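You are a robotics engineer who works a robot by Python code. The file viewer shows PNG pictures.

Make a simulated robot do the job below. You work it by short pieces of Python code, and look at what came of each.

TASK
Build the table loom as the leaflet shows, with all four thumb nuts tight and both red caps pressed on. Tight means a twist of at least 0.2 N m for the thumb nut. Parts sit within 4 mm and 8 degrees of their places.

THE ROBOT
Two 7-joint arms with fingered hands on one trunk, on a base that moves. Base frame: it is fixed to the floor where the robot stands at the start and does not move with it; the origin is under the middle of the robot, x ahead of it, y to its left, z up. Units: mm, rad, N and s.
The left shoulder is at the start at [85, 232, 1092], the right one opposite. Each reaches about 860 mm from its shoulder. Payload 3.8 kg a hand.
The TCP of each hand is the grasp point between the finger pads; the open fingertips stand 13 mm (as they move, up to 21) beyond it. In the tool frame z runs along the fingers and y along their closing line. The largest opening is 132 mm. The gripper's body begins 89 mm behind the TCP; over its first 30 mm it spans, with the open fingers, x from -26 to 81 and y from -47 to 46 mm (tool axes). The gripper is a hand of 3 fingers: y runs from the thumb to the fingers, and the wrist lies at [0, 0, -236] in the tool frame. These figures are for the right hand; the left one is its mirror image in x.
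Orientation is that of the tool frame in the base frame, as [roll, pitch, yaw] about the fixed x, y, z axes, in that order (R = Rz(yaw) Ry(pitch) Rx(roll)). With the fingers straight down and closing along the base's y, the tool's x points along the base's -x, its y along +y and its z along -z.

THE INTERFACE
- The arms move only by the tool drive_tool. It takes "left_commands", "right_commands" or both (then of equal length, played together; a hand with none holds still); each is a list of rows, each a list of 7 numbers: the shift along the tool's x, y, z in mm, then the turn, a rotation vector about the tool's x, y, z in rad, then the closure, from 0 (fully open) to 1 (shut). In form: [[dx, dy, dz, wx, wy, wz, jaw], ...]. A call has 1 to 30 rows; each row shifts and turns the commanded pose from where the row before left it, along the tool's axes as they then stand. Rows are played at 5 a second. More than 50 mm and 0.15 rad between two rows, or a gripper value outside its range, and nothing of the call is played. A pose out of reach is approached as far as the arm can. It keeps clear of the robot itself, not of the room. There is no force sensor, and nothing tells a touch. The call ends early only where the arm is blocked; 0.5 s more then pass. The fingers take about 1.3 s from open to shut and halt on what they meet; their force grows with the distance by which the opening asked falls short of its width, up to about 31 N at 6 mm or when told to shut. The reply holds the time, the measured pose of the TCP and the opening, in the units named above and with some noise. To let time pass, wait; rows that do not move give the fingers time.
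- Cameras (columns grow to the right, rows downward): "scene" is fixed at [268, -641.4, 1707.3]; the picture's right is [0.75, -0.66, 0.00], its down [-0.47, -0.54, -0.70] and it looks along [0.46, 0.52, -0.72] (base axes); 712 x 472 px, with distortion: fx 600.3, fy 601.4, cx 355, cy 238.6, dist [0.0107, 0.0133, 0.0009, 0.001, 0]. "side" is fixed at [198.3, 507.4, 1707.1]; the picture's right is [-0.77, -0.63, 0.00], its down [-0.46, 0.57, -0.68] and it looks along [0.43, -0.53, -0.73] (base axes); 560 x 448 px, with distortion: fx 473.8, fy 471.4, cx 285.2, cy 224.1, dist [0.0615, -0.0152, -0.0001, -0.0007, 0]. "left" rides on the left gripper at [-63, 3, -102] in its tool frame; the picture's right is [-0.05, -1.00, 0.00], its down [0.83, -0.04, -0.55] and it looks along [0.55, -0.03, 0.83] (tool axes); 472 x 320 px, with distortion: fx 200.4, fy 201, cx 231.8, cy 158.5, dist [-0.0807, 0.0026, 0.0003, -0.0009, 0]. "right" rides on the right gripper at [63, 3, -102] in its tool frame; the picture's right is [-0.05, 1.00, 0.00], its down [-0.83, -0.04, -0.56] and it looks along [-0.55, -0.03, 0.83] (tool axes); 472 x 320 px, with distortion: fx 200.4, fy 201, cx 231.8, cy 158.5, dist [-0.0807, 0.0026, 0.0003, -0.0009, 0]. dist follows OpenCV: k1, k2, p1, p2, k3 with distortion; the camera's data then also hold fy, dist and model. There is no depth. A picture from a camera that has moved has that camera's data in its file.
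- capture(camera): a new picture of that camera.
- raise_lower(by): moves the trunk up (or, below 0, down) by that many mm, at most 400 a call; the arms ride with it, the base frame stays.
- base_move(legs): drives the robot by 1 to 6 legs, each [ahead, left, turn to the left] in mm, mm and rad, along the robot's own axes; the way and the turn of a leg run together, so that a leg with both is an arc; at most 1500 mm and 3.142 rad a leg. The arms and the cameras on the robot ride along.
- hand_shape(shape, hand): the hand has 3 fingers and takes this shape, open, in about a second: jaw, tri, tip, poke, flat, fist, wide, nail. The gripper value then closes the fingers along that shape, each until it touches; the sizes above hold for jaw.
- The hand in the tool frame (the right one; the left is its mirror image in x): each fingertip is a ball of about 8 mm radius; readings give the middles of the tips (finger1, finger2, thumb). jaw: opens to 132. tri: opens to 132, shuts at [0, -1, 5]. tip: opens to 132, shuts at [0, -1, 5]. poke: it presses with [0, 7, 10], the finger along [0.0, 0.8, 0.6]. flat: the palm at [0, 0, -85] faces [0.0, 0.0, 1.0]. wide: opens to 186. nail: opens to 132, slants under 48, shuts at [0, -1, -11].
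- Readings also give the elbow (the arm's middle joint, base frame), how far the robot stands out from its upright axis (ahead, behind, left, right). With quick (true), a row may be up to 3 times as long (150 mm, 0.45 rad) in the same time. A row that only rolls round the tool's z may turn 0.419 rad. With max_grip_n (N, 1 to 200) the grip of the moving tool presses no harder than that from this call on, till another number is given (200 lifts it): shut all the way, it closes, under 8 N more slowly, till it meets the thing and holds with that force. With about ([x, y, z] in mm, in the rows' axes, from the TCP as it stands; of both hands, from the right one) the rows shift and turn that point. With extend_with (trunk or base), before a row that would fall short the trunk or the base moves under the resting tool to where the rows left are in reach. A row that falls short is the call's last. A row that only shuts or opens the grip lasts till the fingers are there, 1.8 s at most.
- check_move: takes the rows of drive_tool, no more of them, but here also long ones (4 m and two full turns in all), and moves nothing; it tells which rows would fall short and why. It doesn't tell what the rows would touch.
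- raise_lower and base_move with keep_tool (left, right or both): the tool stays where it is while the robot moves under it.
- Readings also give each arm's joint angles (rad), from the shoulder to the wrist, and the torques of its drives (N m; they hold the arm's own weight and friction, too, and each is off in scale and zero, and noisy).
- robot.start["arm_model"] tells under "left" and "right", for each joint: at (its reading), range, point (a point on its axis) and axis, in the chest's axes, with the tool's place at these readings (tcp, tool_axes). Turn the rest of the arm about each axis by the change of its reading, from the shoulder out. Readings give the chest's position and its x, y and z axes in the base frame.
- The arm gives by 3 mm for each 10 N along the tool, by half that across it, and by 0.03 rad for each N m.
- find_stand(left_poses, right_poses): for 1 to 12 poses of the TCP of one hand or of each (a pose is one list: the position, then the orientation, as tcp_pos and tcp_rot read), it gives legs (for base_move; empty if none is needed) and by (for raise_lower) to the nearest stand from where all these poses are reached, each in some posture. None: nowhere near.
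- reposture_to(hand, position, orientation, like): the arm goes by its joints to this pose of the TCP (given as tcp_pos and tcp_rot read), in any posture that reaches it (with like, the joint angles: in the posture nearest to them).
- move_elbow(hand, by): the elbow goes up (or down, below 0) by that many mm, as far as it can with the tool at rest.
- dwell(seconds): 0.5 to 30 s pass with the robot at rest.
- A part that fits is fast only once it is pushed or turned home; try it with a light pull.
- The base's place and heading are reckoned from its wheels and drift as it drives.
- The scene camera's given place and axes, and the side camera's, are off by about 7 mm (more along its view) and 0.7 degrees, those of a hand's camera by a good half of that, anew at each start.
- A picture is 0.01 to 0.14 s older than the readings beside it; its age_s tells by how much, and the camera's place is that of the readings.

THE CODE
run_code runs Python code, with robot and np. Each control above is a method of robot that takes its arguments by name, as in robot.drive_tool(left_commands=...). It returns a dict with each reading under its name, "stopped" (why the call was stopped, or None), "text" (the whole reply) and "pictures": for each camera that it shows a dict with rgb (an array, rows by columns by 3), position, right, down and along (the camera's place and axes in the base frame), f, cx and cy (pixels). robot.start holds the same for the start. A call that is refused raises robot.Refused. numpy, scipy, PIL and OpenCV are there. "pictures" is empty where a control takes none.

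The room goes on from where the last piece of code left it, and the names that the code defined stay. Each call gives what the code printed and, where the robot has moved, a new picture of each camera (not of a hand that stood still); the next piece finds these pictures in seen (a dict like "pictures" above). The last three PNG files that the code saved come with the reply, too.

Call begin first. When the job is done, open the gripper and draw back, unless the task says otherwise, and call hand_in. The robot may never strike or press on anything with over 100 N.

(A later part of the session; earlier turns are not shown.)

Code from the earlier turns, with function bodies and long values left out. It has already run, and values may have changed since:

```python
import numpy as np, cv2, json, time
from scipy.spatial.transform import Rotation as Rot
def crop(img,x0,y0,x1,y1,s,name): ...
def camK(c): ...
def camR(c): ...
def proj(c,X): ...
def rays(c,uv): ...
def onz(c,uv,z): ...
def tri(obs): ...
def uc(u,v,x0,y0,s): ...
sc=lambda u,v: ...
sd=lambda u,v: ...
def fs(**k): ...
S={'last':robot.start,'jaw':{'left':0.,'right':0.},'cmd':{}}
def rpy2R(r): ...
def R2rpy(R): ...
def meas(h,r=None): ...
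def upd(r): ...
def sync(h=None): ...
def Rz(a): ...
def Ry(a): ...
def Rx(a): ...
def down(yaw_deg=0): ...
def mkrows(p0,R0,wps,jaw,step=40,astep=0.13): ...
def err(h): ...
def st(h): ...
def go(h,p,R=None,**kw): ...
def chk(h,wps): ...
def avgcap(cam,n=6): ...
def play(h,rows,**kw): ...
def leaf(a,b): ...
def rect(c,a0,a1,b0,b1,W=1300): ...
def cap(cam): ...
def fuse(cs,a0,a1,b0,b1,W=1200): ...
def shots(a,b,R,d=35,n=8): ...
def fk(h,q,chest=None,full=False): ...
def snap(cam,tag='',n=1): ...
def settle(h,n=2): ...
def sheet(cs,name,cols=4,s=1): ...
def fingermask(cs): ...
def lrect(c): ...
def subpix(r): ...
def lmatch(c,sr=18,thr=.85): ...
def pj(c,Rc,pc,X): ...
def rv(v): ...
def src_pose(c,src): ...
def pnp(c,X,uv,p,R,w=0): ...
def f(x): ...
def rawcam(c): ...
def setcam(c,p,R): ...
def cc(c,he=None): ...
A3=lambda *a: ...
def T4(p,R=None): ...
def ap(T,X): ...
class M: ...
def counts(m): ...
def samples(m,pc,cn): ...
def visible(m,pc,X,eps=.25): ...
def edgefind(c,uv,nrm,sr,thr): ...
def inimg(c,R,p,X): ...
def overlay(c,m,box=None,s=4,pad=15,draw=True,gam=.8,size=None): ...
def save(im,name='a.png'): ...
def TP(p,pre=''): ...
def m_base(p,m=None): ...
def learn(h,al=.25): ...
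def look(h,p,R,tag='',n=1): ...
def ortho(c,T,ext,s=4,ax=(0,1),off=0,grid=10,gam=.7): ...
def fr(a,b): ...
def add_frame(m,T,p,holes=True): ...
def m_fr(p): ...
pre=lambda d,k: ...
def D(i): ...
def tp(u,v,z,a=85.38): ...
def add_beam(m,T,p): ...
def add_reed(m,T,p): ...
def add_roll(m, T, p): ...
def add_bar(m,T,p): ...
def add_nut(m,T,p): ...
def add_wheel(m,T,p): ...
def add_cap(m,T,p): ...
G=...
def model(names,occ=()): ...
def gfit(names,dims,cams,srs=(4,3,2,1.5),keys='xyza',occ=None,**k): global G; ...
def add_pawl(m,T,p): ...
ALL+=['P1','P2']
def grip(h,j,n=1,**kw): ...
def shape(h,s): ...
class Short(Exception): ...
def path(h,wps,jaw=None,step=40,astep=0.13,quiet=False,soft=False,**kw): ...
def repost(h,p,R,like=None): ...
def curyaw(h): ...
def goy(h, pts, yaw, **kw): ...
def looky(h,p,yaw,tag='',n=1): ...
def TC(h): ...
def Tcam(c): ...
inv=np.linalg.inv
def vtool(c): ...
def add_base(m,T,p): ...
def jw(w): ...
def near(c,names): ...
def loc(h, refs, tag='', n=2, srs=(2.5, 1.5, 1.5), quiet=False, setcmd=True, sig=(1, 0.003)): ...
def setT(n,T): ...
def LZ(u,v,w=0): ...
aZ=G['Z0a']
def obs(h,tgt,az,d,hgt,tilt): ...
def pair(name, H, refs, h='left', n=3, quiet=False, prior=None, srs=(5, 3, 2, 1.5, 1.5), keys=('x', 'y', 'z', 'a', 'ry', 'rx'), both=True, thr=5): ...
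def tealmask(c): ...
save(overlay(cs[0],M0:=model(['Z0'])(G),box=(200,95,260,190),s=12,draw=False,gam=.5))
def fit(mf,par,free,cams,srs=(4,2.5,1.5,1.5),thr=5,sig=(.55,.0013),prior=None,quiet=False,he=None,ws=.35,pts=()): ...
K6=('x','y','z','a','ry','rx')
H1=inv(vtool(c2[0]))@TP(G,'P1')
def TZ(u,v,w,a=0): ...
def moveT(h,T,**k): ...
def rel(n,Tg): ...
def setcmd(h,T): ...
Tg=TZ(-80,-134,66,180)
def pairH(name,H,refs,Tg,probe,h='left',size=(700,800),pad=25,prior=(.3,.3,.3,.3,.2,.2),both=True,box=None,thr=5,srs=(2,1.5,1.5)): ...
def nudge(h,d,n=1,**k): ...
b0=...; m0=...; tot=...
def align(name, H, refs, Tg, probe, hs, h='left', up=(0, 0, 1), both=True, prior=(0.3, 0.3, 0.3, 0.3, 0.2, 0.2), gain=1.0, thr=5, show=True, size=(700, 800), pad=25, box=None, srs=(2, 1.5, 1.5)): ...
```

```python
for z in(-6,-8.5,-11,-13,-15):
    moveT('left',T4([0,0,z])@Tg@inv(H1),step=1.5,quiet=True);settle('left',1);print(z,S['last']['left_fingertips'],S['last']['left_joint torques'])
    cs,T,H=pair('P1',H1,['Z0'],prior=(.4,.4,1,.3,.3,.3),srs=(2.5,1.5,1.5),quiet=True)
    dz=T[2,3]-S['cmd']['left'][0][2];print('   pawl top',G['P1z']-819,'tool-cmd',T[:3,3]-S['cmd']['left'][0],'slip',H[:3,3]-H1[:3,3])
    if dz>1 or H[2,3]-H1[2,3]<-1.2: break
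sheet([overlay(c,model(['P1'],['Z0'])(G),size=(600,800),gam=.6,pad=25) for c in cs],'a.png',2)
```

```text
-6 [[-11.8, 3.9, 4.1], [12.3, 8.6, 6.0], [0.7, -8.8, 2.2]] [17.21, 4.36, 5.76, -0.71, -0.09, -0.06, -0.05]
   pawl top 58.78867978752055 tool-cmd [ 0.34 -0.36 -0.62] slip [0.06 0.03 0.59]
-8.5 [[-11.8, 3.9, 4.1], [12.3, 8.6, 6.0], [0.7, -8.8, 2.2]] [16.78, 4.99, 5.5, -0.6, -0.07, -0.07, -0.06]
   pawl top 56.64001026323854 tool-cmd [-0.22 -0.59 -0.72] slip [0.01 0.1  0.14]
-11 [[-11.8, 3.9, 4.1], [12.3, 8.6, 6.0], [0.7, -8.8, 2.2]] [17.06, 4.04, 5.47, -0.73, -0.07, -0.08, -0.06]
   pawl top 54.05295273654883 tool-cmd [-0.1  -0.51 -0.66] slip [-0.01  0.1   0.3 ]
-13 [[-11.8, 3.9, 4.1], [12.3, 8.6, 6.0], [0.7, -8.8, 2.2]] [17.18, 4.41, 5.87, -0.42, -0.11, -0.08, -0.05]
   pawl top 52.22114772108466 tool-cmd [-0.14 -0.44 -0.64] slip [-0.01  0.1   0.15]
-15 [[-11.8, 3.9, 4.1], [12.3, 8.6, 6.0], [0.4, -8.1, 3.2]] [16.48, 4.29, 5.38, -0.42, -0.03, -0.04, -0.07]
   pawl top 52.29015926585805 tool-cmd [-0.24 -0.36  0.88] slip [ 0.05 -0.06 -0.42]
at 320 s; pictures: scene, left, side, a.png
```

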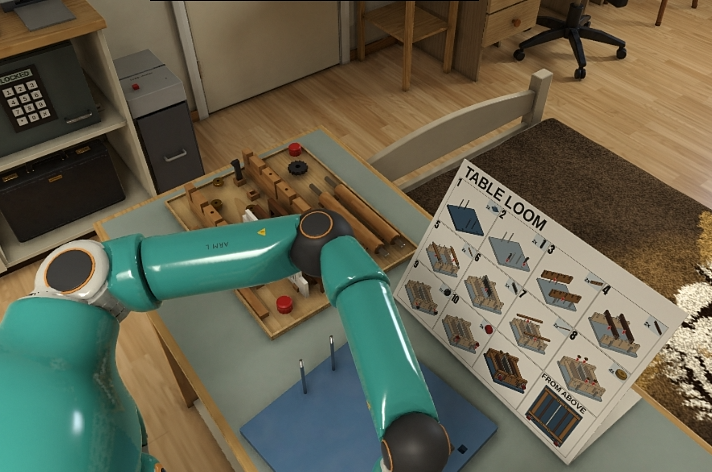

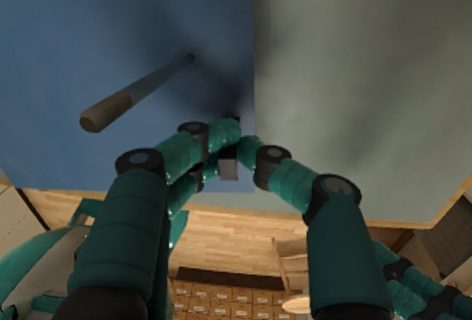

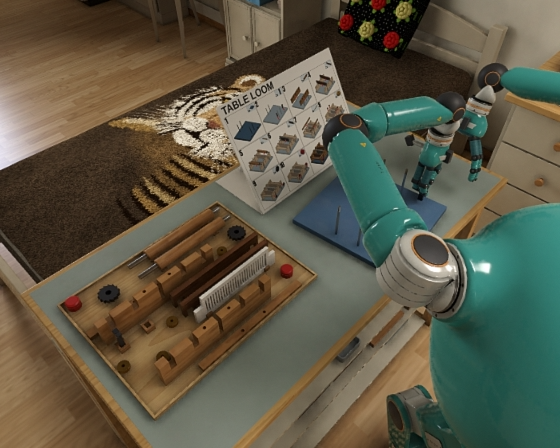

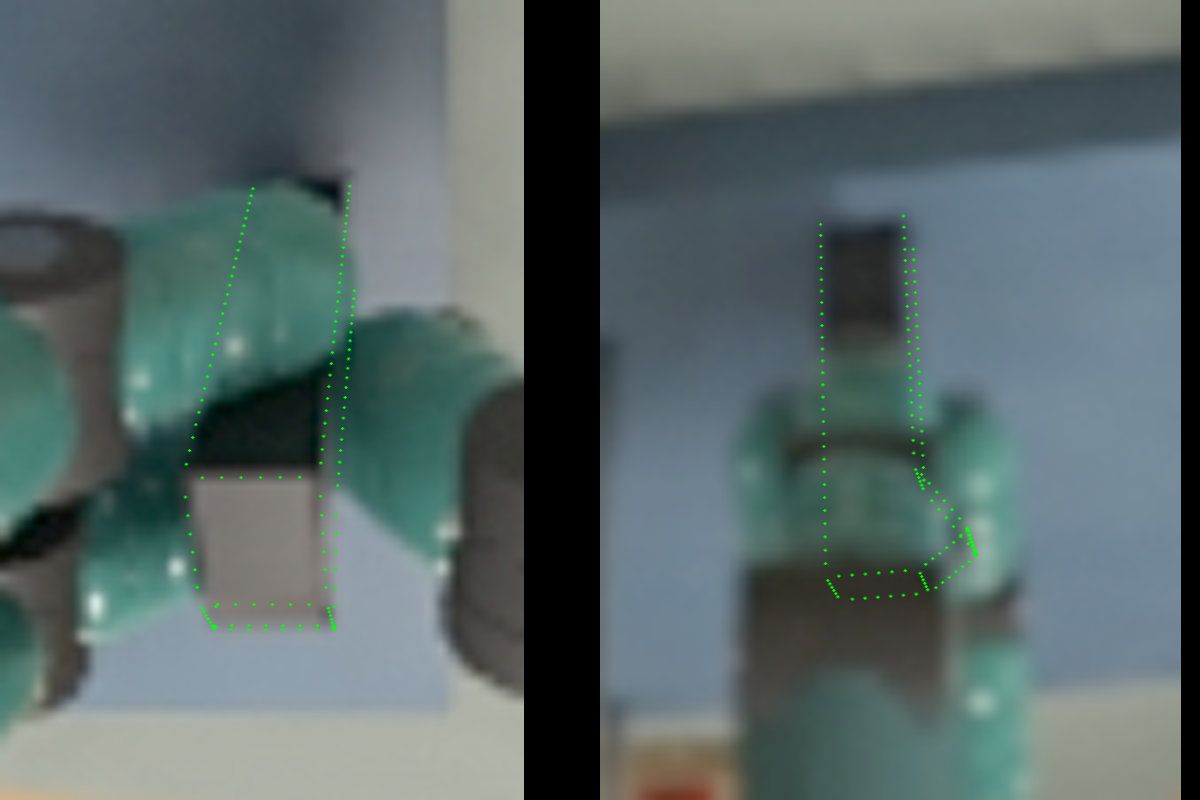

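```python
for z in(-17,-13.5,-11,-15.5,-13.8):
    moveT('left',T4([0,0,z])@Tg@inv(H1),step=1.5,quiet=True);settle('left',1);print(z,S['last']['left_fingertips'],S['last']['left_joint torques'])
    cs,T,H=pair('P1',H1,['Z0'],prior=(.4,.4,1,.3,.3,.3),srs=(2.5,1.5,1.5),quiet=True)
    print('   pawl top',G['P1z']-819,'tool-cmd',T[:3,3]-S['cmd']['left'][0],'slip',H[:3,3]-H1[:3,3])
grip('left',jw(26),3);nudge('left',[0,0,40],4);settle('left')
setT('P1',TZ(-80,-134,52,180));ALL.append('P1')
cs=[cc(snap(k,'chk',3)) for k in('left','right')]
cs=gfit(['P1'],[],cs,keys=K6,srs=(2,1.5),occ=[]) if False else fit(model(['Z0','P1']),G,['P1'+k for k in K6],cs,srs=(3,2,1.5))[1];print(TZ(-80,-134,52,180)[:3,3])
sheet([overlay(c,model(['P1'],['Z0'])(G),size=(600,800),gam=.6,pad=25) for c in cs],'a.png',2)
```

```text
-17 [[-11.8, 3.9, 4.1], [11.7, 8.8, 5.1], [0.4, -8.1, 3.2]] [15.23, 3.76, 4.52, -0.31, -0.08, -0.15, -0.01]
   pawl top 52.34425780238894 tool-cmd [-0.24 -0.45  2.55] slip [ 0.03  0.17 -0.79]
-13.5 [[-11.8, 3.9, 4.1], [12.4, 9.2, 6.0], [0.4, -8.1, 3.2]] [16.79, 4.94, 5.02, -0.55, -0.01, -0.04, -0.05]
   pawl top 52.40897747882207 tool-cmd [-0.35 -0.43 -0.55] slip [ 0.04  0.16 -0.45]
-11 [[-11.8, 3.9, 4.1], [12.4, 9.2, 6.0], [0.4, -8.1, 3.2]] [17.42, 4.29, 5.72, -0.57, -0.08, -0.03, -0.06]
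   pawl top 55.57596385252805 tool-cmd [-0.21 -0.39  0.52] slip [ 0.09  0.09 -0.05]
-15.5 [[-11.8, 3.9, 4.1], [11.8, 8.8, 4.8], [0.4, -8.1, 3.2]] [16.2, 3.74, 5.04, -0.89, 0.01, -0.1, -0.05]
   pawl top 52.357814012602375 tool-cmd [-0.45 -0.4   1.06] slip [ 0.    0.24 -0.79]
-13.8 [[-11.8, 3.9, 4.1], [11.7, 8.9, 5.6], [0.4, -8.1, 3.2]] [16.88, 4.44, 5.6, -0.53, -0.09, -0.02, -0.04]
   pawl top 52.36794851855382 tool-cmd [-0.49 -0.45 -0.35] slip [ 0.03  0.25 -0.5 ]
P1x=503.24(0.20) P1y=-446.72(0.20) P1z=871.90(0.33) P1a=-181.68(0.72) P1ry=0.22(0.40) P1rx=-1.15(0.32) | med 0.26 [142, 256]
[ 503.38 -446.34  871.  ]
at 328 s; pictures: scene, left, side, a.png
```

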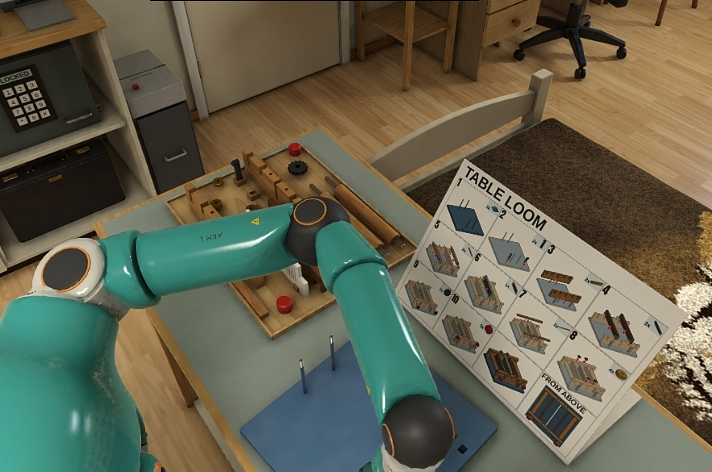

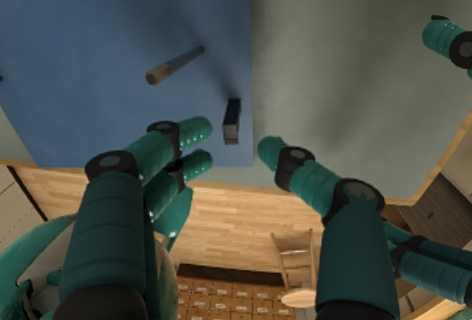

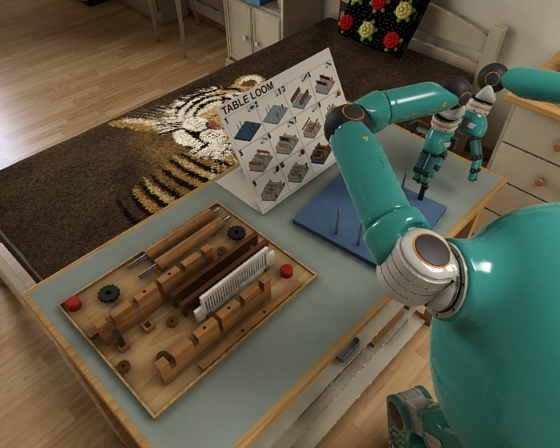

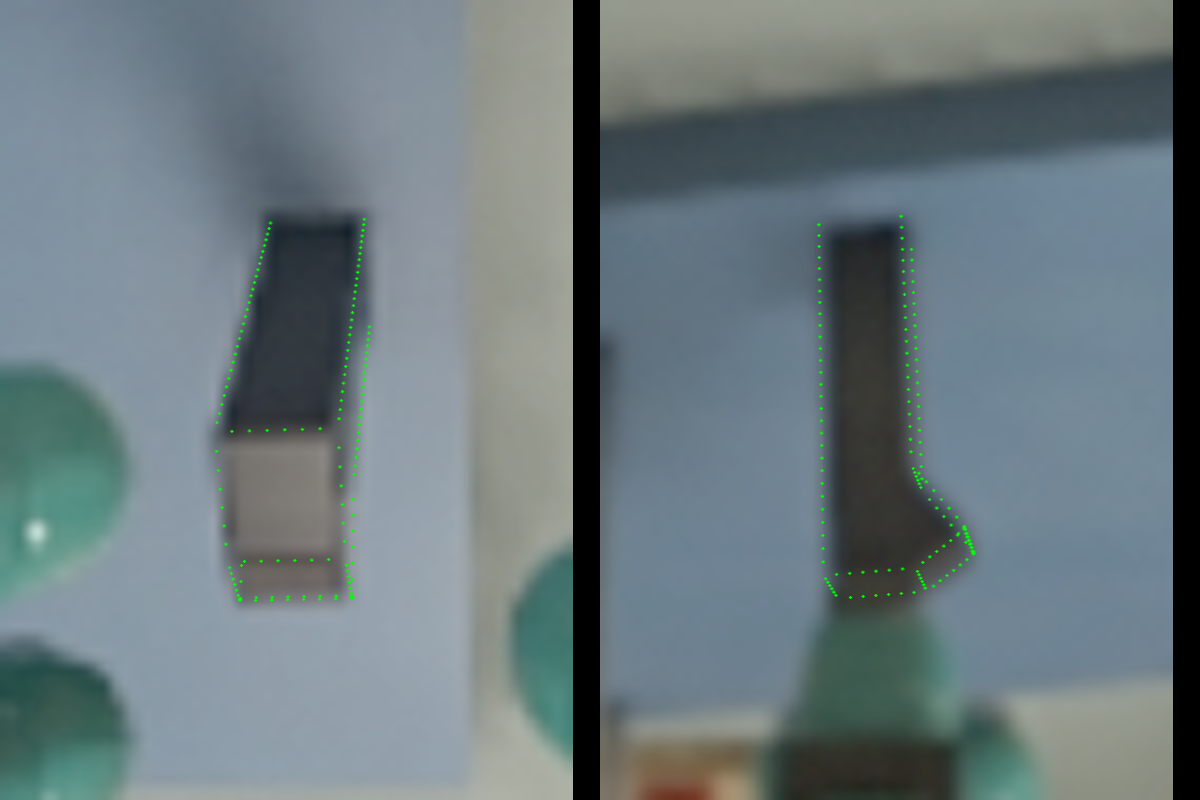

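```python
def approach(h,p,R,refs,zs,step=8):
    for z in zs:
        go(h,np.array(p)+[0,0,z],R,step=step,quiet=True);settle(h,1)
        pc,Rc=S['cmd'][h];c,T=loc(h,refs,quiet=True,setcmd=False);e=T[:3,3]-pc;er=Rot.from_matrix(T[:3,:3]@Rc.T).as_rotvec()
        print(z,'off',e,np.degrees(er));g=1 if z==zs[0] else .6
        S['cmd'][h]=(pc+g*e,rv(er)@Rc if np.degrees(np.linalg.norm(er))>.35 else Rc)
    return c,T
go('left',S['cmd']['left'][0]*[1,1,0]+[0,0,980],quiet=True)
goy('left',[[670,-100,980],[740,200,960],[G['P2x'],G['P2y'],930]],175.4)
grip('left',jw(24),2)
REFT=['F1','F2','P2','N1','N2','N3','C2','W1','K1']
c,T=approach('left',[G['P2x'],G['P2y'],857],down(175.4),REFT,[40,20,8,3,0])
save(overlay(c,model(REFT)(G),box=(0,0,472,320),s=3))
```

```text
left pos [768.5 333.1 934.9] err [-1.06 -0.03  4.9 ] [ 0.25 -0.19 -0.04] w 27.0 q [ 2.03  2.26 -1.76  1.15 -1.3   1.58  1.4 ] t 334.8
40 off [-2.41 -0.23  3.3 ] [ 0.26 -0.14 -0.06]
20 off [ 0.45 -0.28 -0.32] [ 0.21 -0.09 -0.08]
8 off [ 0.67 -0.61 -0.23] [ 0.34 -0.11 -0.05]
3 off [0.53 0.03 0.31] [-0.07  0.17 -0.04]
0 off [ 0.57  0.14 -0.35] [-0.04  0.21 -0.02]
at 341 s; pictures: scene, left, side, a.png
```

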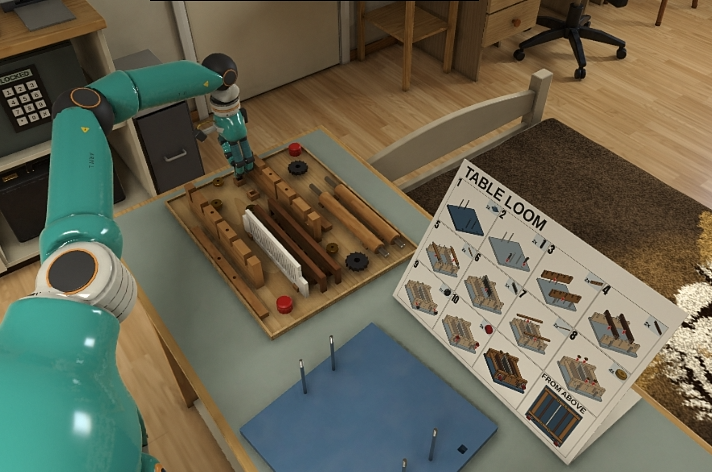

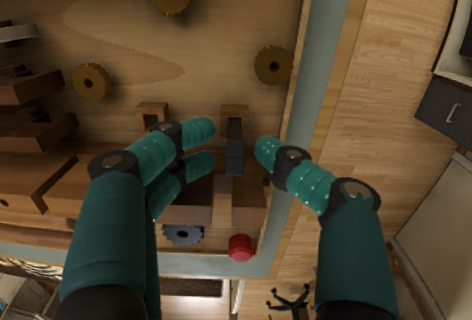

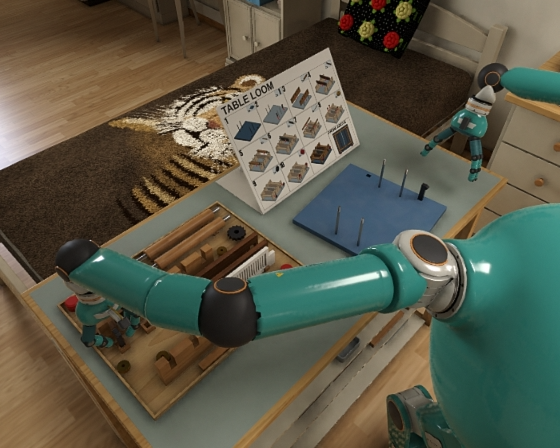

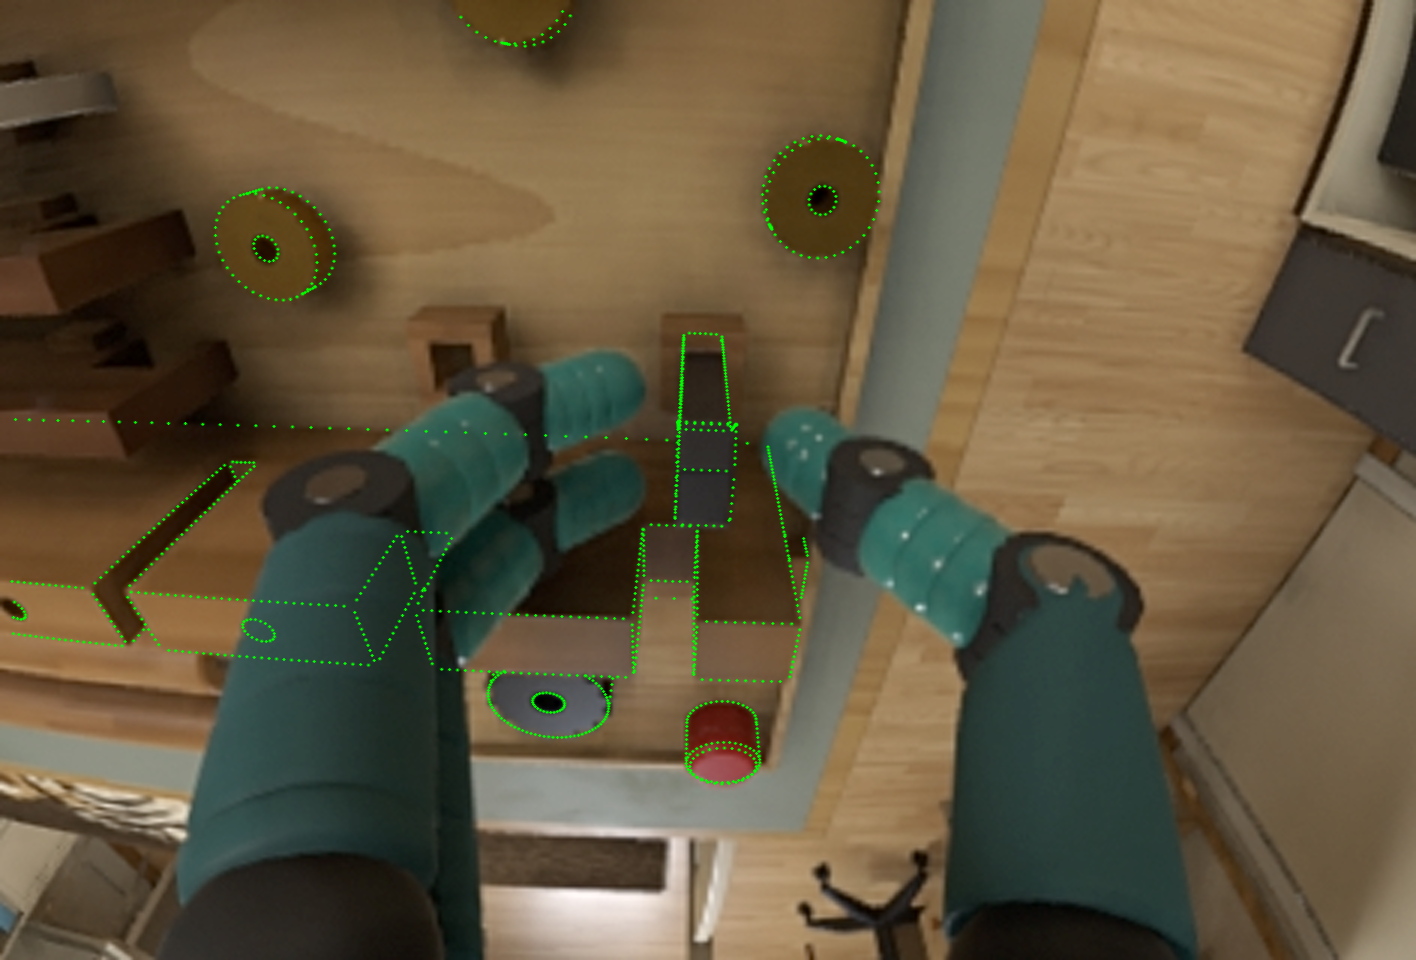

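```python
r=grip('left',1,3,max_grip_n=6);print(r['left_gripper_width'],r['left_fingertips'])
r=grip('left',1,3,max_grip_n=9);print(r['left_gripper_width'],r['left_fingertips'])
REFT.remove('P2');c,T=loc('left',REFT,setcmd=False)
H2=inv(T)@TP(G,'P2');print(H2)
r=nudge('left',[0,0,21],7);r=nudge('left',[-5,0,75],5);print(r['left_gripper_width'],r['left_fingertips'])
ALL.remove('P2')
c,T=loc('left',REFT);setT('P2',T@H2)
save(overlay(c,model(['P2'])(G),box=(150,70,330,230),s=6,gam=.6))
```

```text
2.4 [[-12.0, 10.7, 6.4], [11.7, 8.8, 5.4], [0.1, -9.2, 3.5]]
2.3 [[-12.1, 9.8, 4.8], [11.5, 6.7, 3.8], [0.1, -9.2, 3.5]]
 | med 0.26 [351]
vis [770.02 333.57 856.26] -cmd [ 0.12  0.36 -0.53] [-0.14  0.17  0.04] -meas [ 0.72 -0.73 -0.14]
[[ -1.    -0.    -0.    -0.47]
 [ -0.     1.     0.     0.52]
 [  0.     0.    -1.   -17.04]
 [  0.     0.     0.     1.  ]]
1.1 [[-12.4, 11.4, 4.5], [11.5, 7.4, 5.1], [0.1, -9.2, 3.5]]
 | med 0.23 [455]
vis [764.18 333.68 953.36] -cmd [-0.72  0.46  0.57] [-0.04  0.21  0.01] -meas [-0.72  1.58 -0.34]
at 347 s; pictures: scene, left, side, a.png
```

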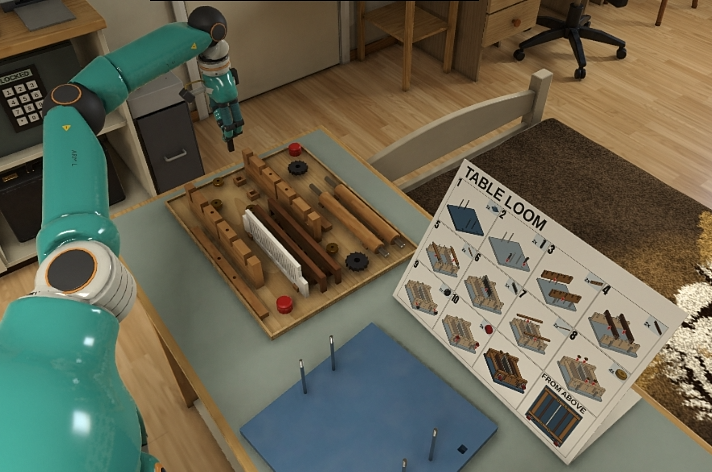

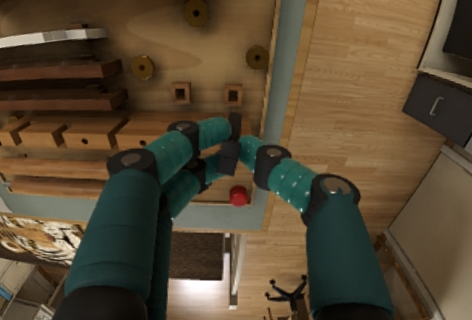

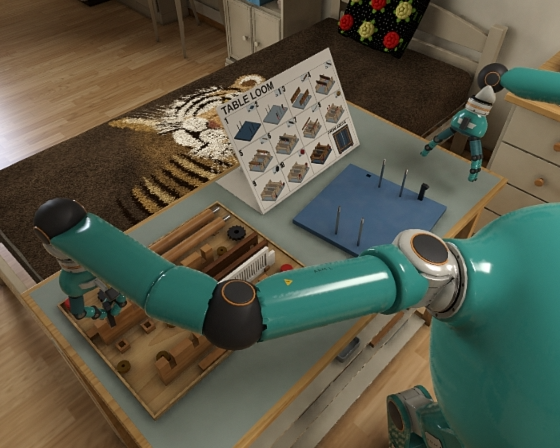

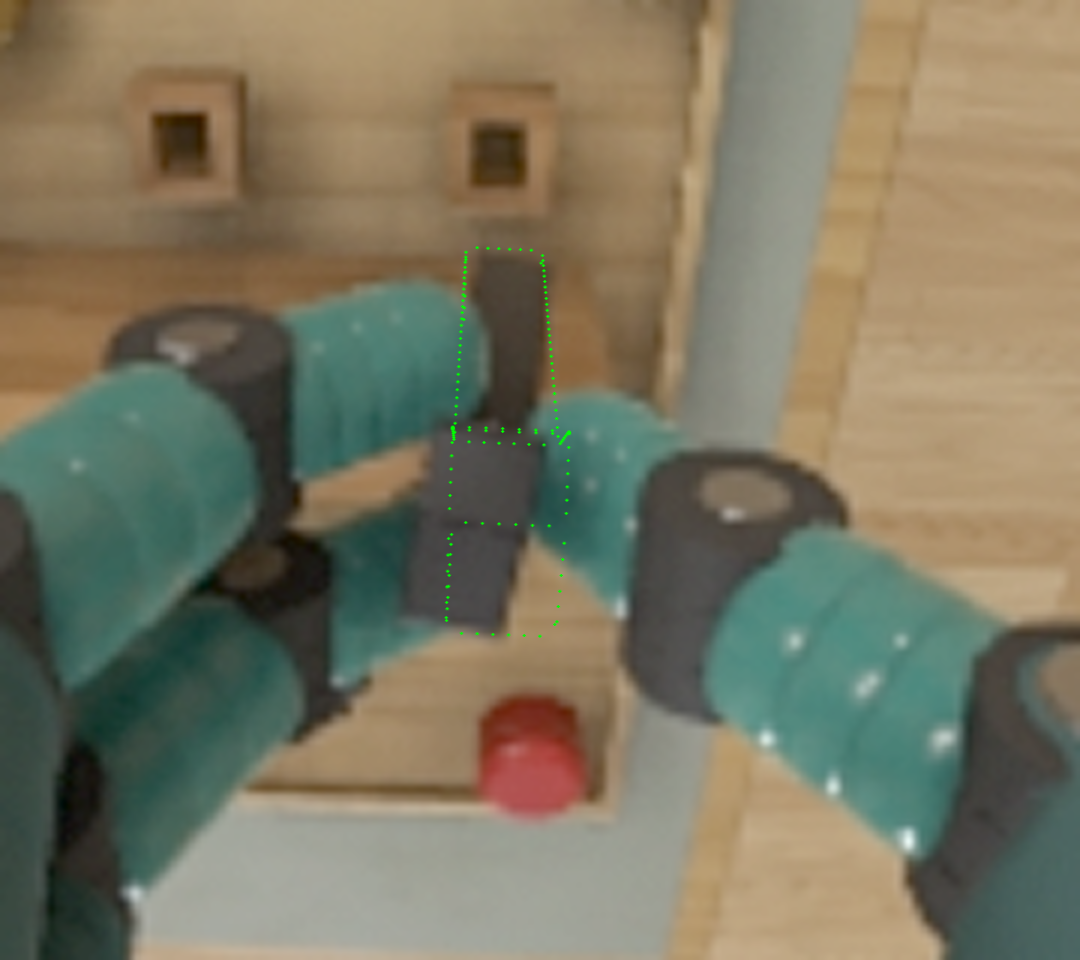

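```python
hole=LZ(80,-134)
p,R=obs('right',hole,68,120,55,22)
go('right',S['cmd']['right'][0]+[0,-15,0],quiet=True);chk('right',[(p,R)]);go('right',p,R)
goy('left',[[730,150,1000],[670,-100,1000],hole*[1,1,0]+[5,20,1000]],aZ)
go('left',hole+[8,22,50+22],down(aZ),step=25);settle('left');settle('right')
cL={**cc(snap('left','p',4)),'sig':(.8,.002)};cR={**cc(snap('right','p',4)),'sig':(.8,.002)}
_,cs=fit(model(['Z0','P1']),G,[],[cL,cR],srs=(3,2,1.5))
save(overlay(cs[0],M0,box=(200,95,260,190),s=12,draw=False,gam=.5))
```

```text
every row is in reach
right fingertips at the last pose, as now bent (base frame): [[546.0, -532.0, 865.0], [554.0, -512.0, 874.0], [688.0, -578.0, 870.0]]
right pos [ 617.  -551.8  872.5] err [-1.31 -0.4  -1.5 ] [0.03 0.08 0.02] w 132.0 q [ 2.    0.77 -1.38  1.05  2.01 -1.36 -2.69] t 349.1
left pos [ 669.5 -422.  1003.6] err [ 1.24 -1.87  3.6 ] [-0.14 -0.23 -0.07] w 1.7 q [ 2.27  0.79 -1.36  1.17 -1.32  1.74 -0.02] t 354.5
left pos [ 672.  -418.5  892.5] err [ 0.74 -0.37  1.5 ] [-0.14 -0.23  0.05] w 1.7 q [ 2.1   0.81 -1.42  1.31 -1.4   1.54  0.04] t 356.0
 | med 0.22 [237, 190]
at 357 s; pictures: scene, right, left, side, a.png
```

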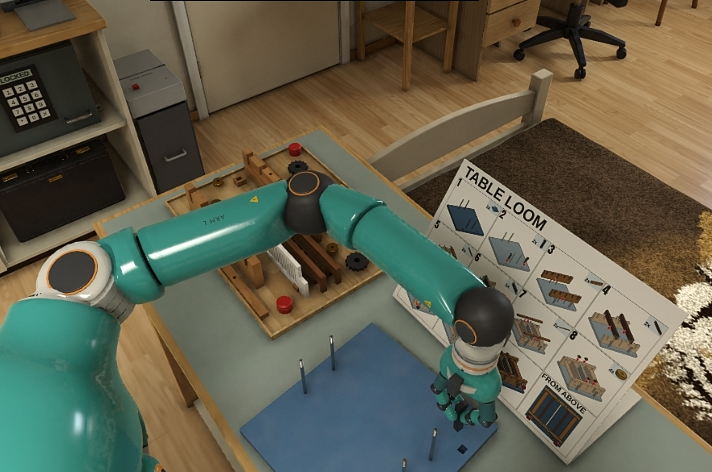

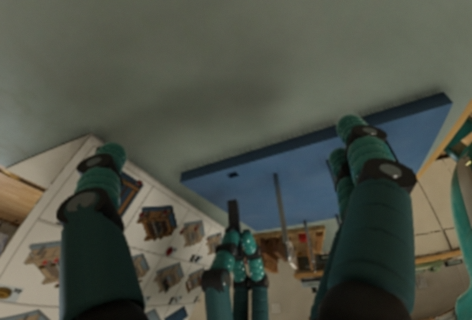

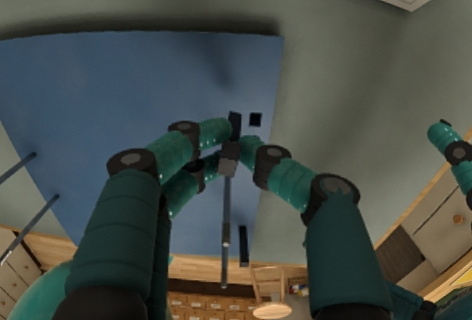

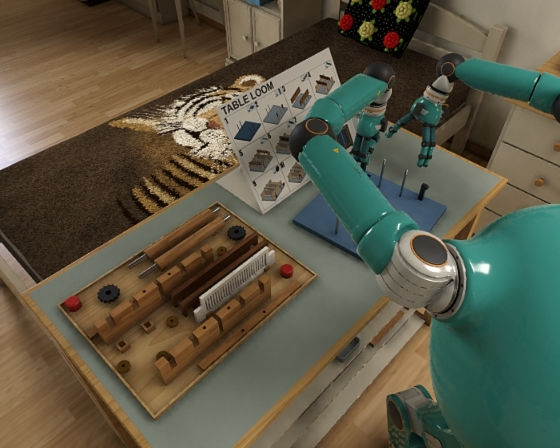

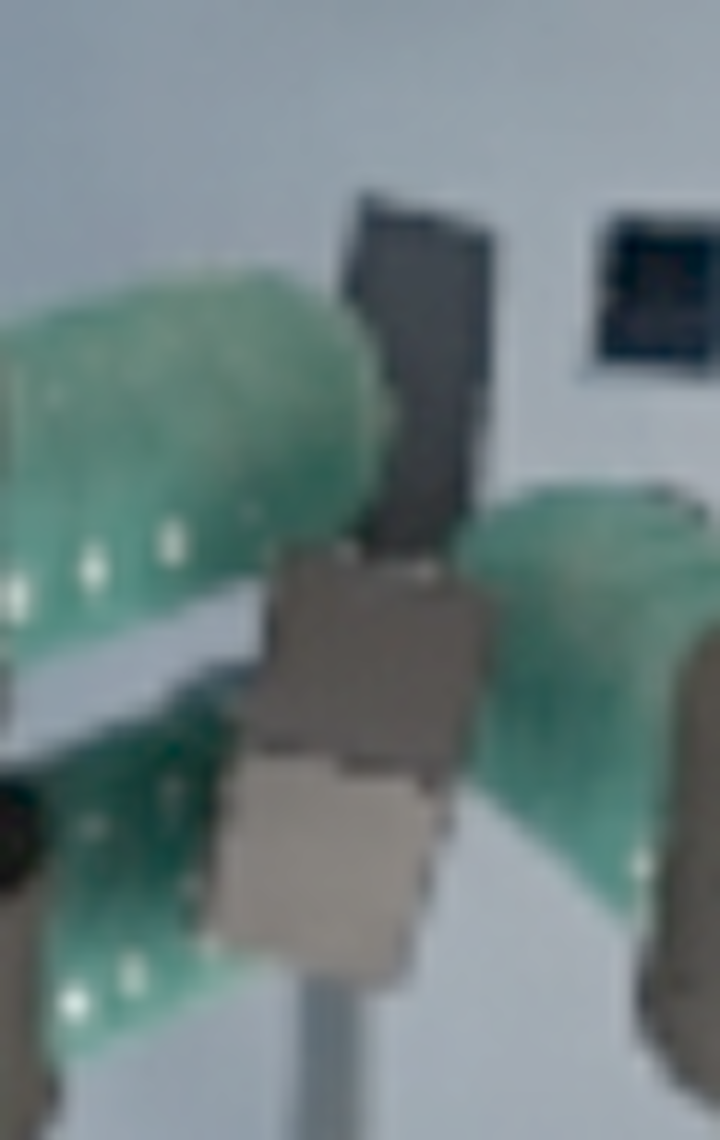

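```python
setT('P2',vtool(cs[0])@H2)
pts=[(0,'P2',X,np.array(uc(*uv,200,95,12))) for X,uv in[((6,5,-66),(360,192)),((6,-5,-66),(497,228)),((12.5,5,-4.7),(280,545)),((12.5,-5,-4.7),(500,590)),((6,5,0),(232,745)),((6,-5,0),(456,785)),((-6,5,0),(200,945)),((-6,-5,0),(405,992))]]
p,c2=fit(model(['Z0','P1','P2']),G,['P2'+k for k in K6],cs,srs=(3,3,2,1.5,1.5),pts=pts);p.pop('_dx');G.update(p);H2=inv(vtool(c2[0]))@TP(G,'P2');print(H2)
sheet([overlay(c,model(['P2'],['Z0'])(G),size=(600,800),gam=.6,pad=25) for c in c2],'b.png',2)
def align(name,H,refs,Tg,probe,hs,h='left',up=(0,0,1),both=True,prior=(.3,.3,.3,.3,.2,.2),gain=1.,thr=5,show=True,size=(700,800),pad=25,box=None,srs=(2,1.5,1.5),rtol=.4):
    up=np.array(up,float)
    for i,z in enumerate(hs):
        want=T4(up*z)@Tg
        moveT(h,want@inv(H),step=4,quiet=True);settle(h,1)
        cs,T,H2=pair(name,H,refs,h=h,prior=prior,srs=srs,both=both,quiet=True,thr=thr)
        E=inv(want)@TP(G,name);print(z,'err',np.round(ap(E,probe)-np.array(probe),2).tolist(),'rot',np.degrees(Rot.from_matrix(E[:3,:3]).as_rotvec()))
        Tn=TP(G,name)@inv(H);pc,Rc=S['cmd'][h];g=gain if i==0 else gain*.7
        er=Rot.from_matrix(Tn[:3,:3]@Rc.T).as_rotvec();er=np.where(abs(np.degrees(er))>rtol,er,0)
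        pm=np.mean(probe,0);pt=ap(H,pm);Rn=rv(g*er)@Rc
        # the probe point decides the position
        S['cmd'][h]=(pc+Rc@pt+g*(ap(TP(G,name),pm)-pc-Rc@pt)-Rn@pt,Rn)
    if show: sheet([overlay(c,model([name],refs)(G),size=size,gam=.6,pad=pad,box=box) for c in cs],'a.png',len(cs))
    return cs,T,H2
setcmd('left',vtool(c2[0]));Tg=TZ(80,-134,66,0)
moveT('left',T4([0,0,16])@Tg@inv(H2),step=10)
cs,T,H=align('P2',H2,['Z0','P1'],Tg,[(0,0,-66)],[11,8,5,2.2])
```

```text
P2x=671.00(0.24) P2y=-415.00(0.13) P2z=908.49(0.37) P2a=-6.64(0.28) P2ry=-0.74(0.15) P2rx=-3.82(0.11) | med 0.21 [262, 225]
pts [-0.42  0.11  0.46 -0.2  -0.54  0.51 -0.04  0.72  0.34 -0.96  0.58 -0.4  -0.54  0.27  0.17 -0.07]
[[ -0.99  -0.15  -0.     0.4 ]
 [ -0.15   0.99   0.07   4.18]
 [ -0.01   0.07  -1.   -16.42]
 [  0.     0.     0.     1.  ]]
left pos [ 665.6 -443.5  885.2] err [ 1.32 -0.42  0.86] [-0.01  0.26  0.18] w 1.8 q [ 2.12  0.66 -1.45  1.11 -1.38  1.61  0.14] t 358.0
11 err [[1.05, 0.98, -0.37]] rot [-0.04  0.02  0.18]
8 err [[-0.38, 0.02, -0.28]] rot [0.15 0.15 0.2 ]
5 err [[0.81, -0.35, 0.19]] rot [0.13 0.02 0.22]
2.2 err [[0.83, -0.26, 0.78]] rot [0.11 0.03 0.21]
at 362 s; pictures: scene, left, side, b.png, a.png
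```

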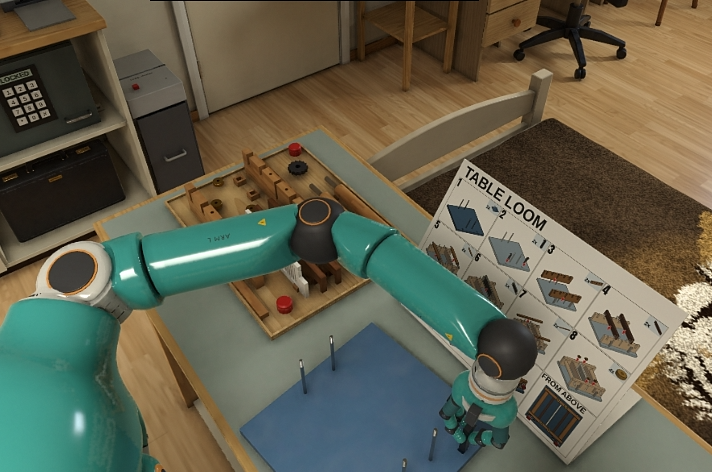

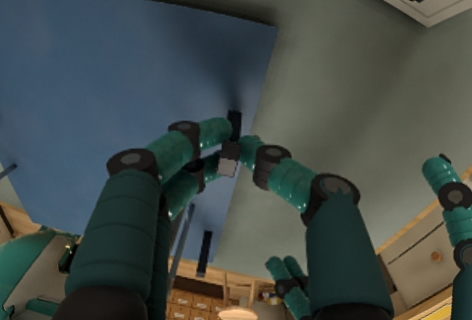

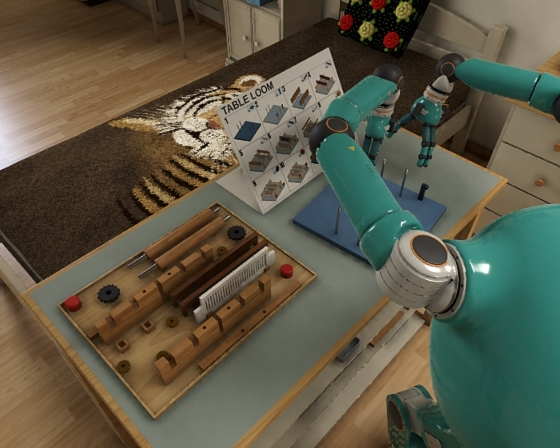

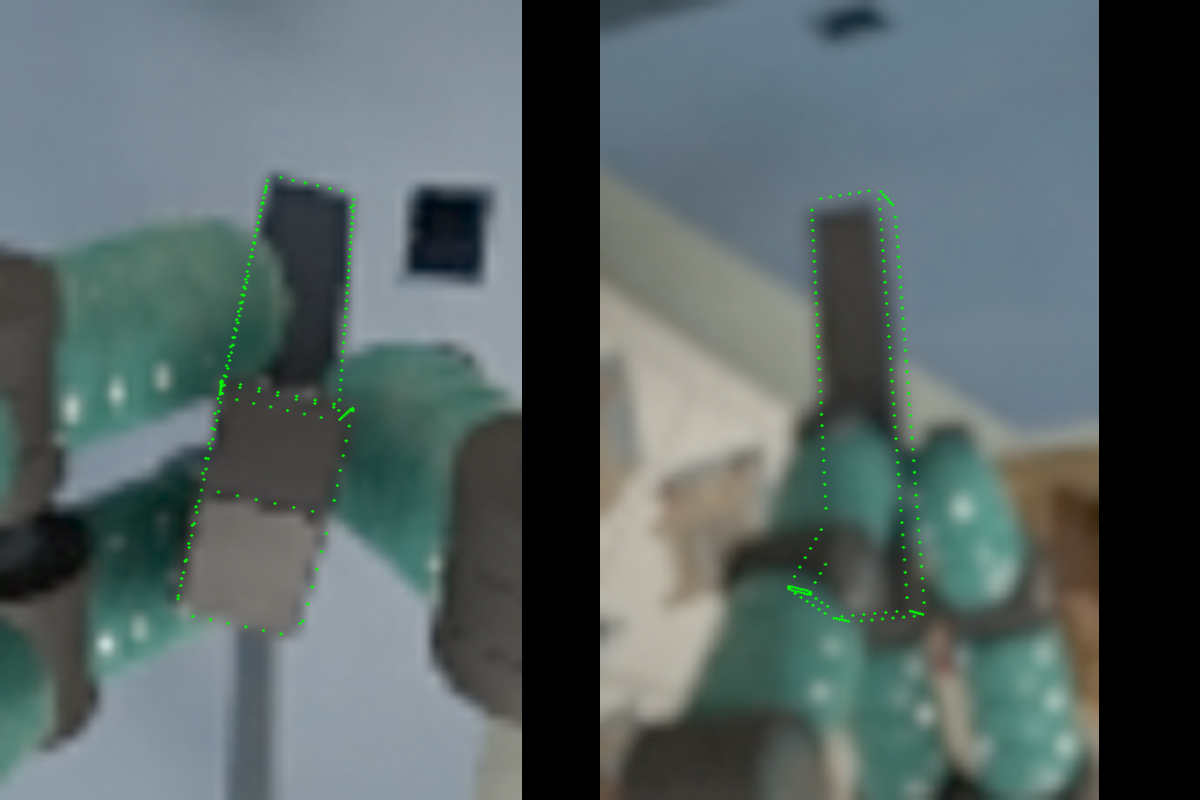

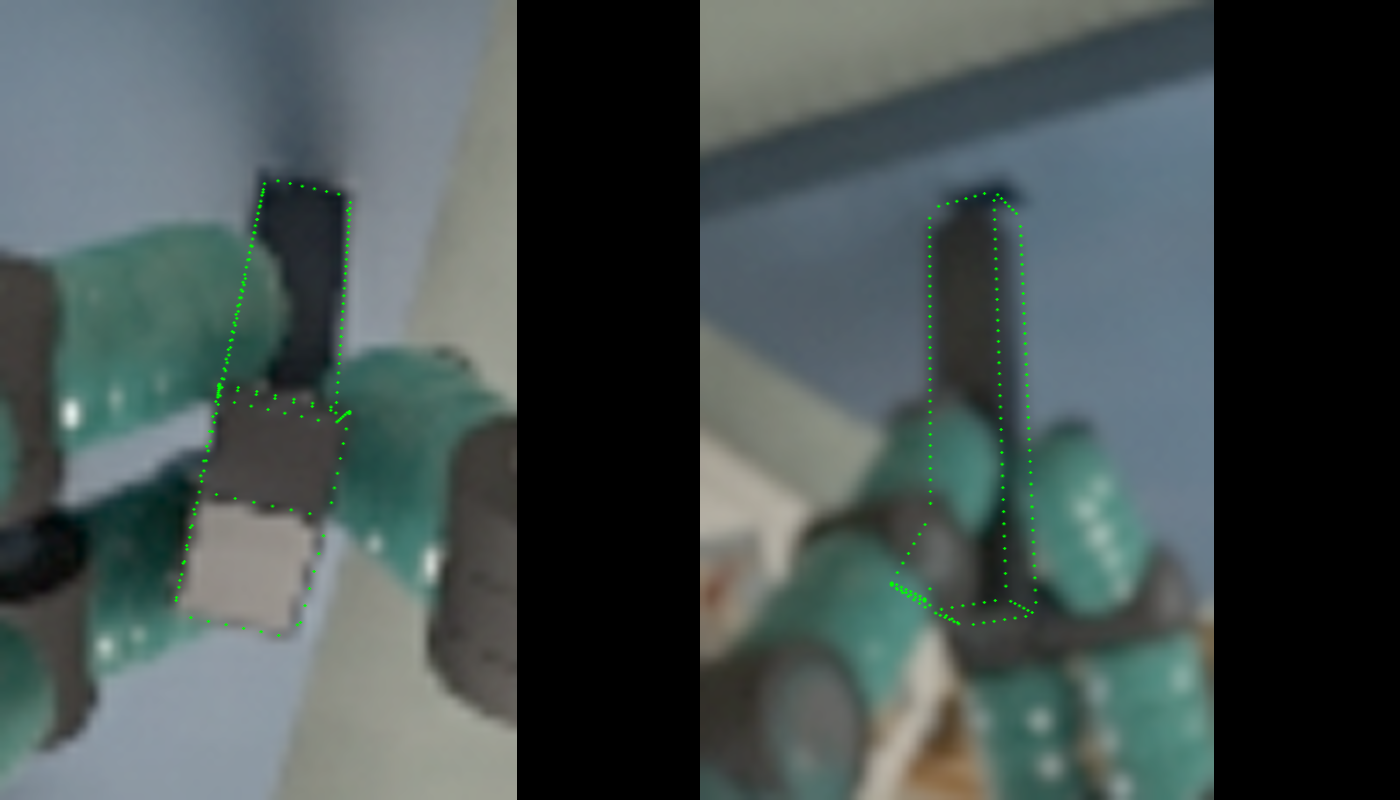

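```python
setT('P2',vtool(c2[0])@H2)
p,c3=fit(model(['Z0','P2']),G,['P2'+k for k in K6]+['pH'],c2,srs=(3,3,2,1.5,1.5),pts=pts[2:]);p.pop('_dx');G.update(p);H2b=inv(vtool(c3[0]))@TP(G,'P2');print(H2b,ap(H2b,[0,0,-G['pH']]),ap(H2,[0,0,-66]))
sheet([overlay(c,model(['P2'],['Z0'])(G),size=(600,800),gam=.6,pad=25) for c in c3],'b.png',2)
```

```text
P2x=670.87(0.24) P2y=-414.99(0.13) P2z=908.57(0.36) P2a=-6.55(0.29) P2ry=-1.49(0.30) P2rx=-3.73(0.18) pH=63.79(0.57) | med 0.2 [207, 209]
pts [-0.59  0.54 -0.04  0.72  0.31 -0.89  0.59 -0.36 -0.51  0.21  0.21 -0.17]
[[ -0.99  -0.15   0.01   0.35]
 [ -0.15   0.99   0.07   4.17]
 [ -0.02   0.06  -1.   -16.48]
 [  0.     0.     0.     1.  ]] [-0.29 -0.05 47.17] [ 0.56 -0.16 49.44]
at 362 s; pictures: b.png
```

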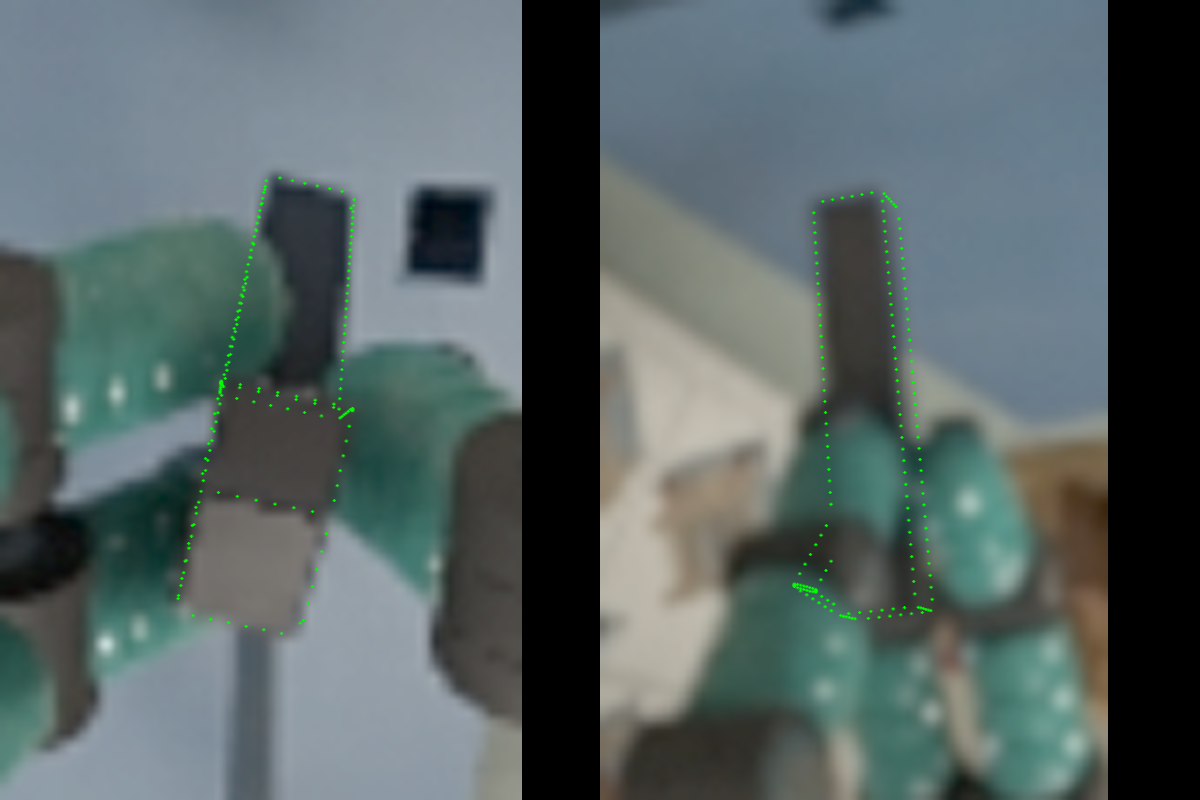

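```python
G['pH']=64;H2=H2b;Tg=TZ(80,-134,64,0)
cs,T,H=align('P2',H2,['Z0','P1'],Tg,[(0,0,-64)],[5.5,3.5,1.5])
```

```text
5.5 err [[-0.28, 0.03, -0.44]] rot [0.27 0.14 0.26]
3.5 err [[-0.39, -0.01, 0.76]] rot [0.24 0.11 0.26]
1.5 err [[-0.54, -0.09, -0.41]] rot [0.22 0.12 0.27]
at 364 s; pictures: scene, left, side, a.png
```

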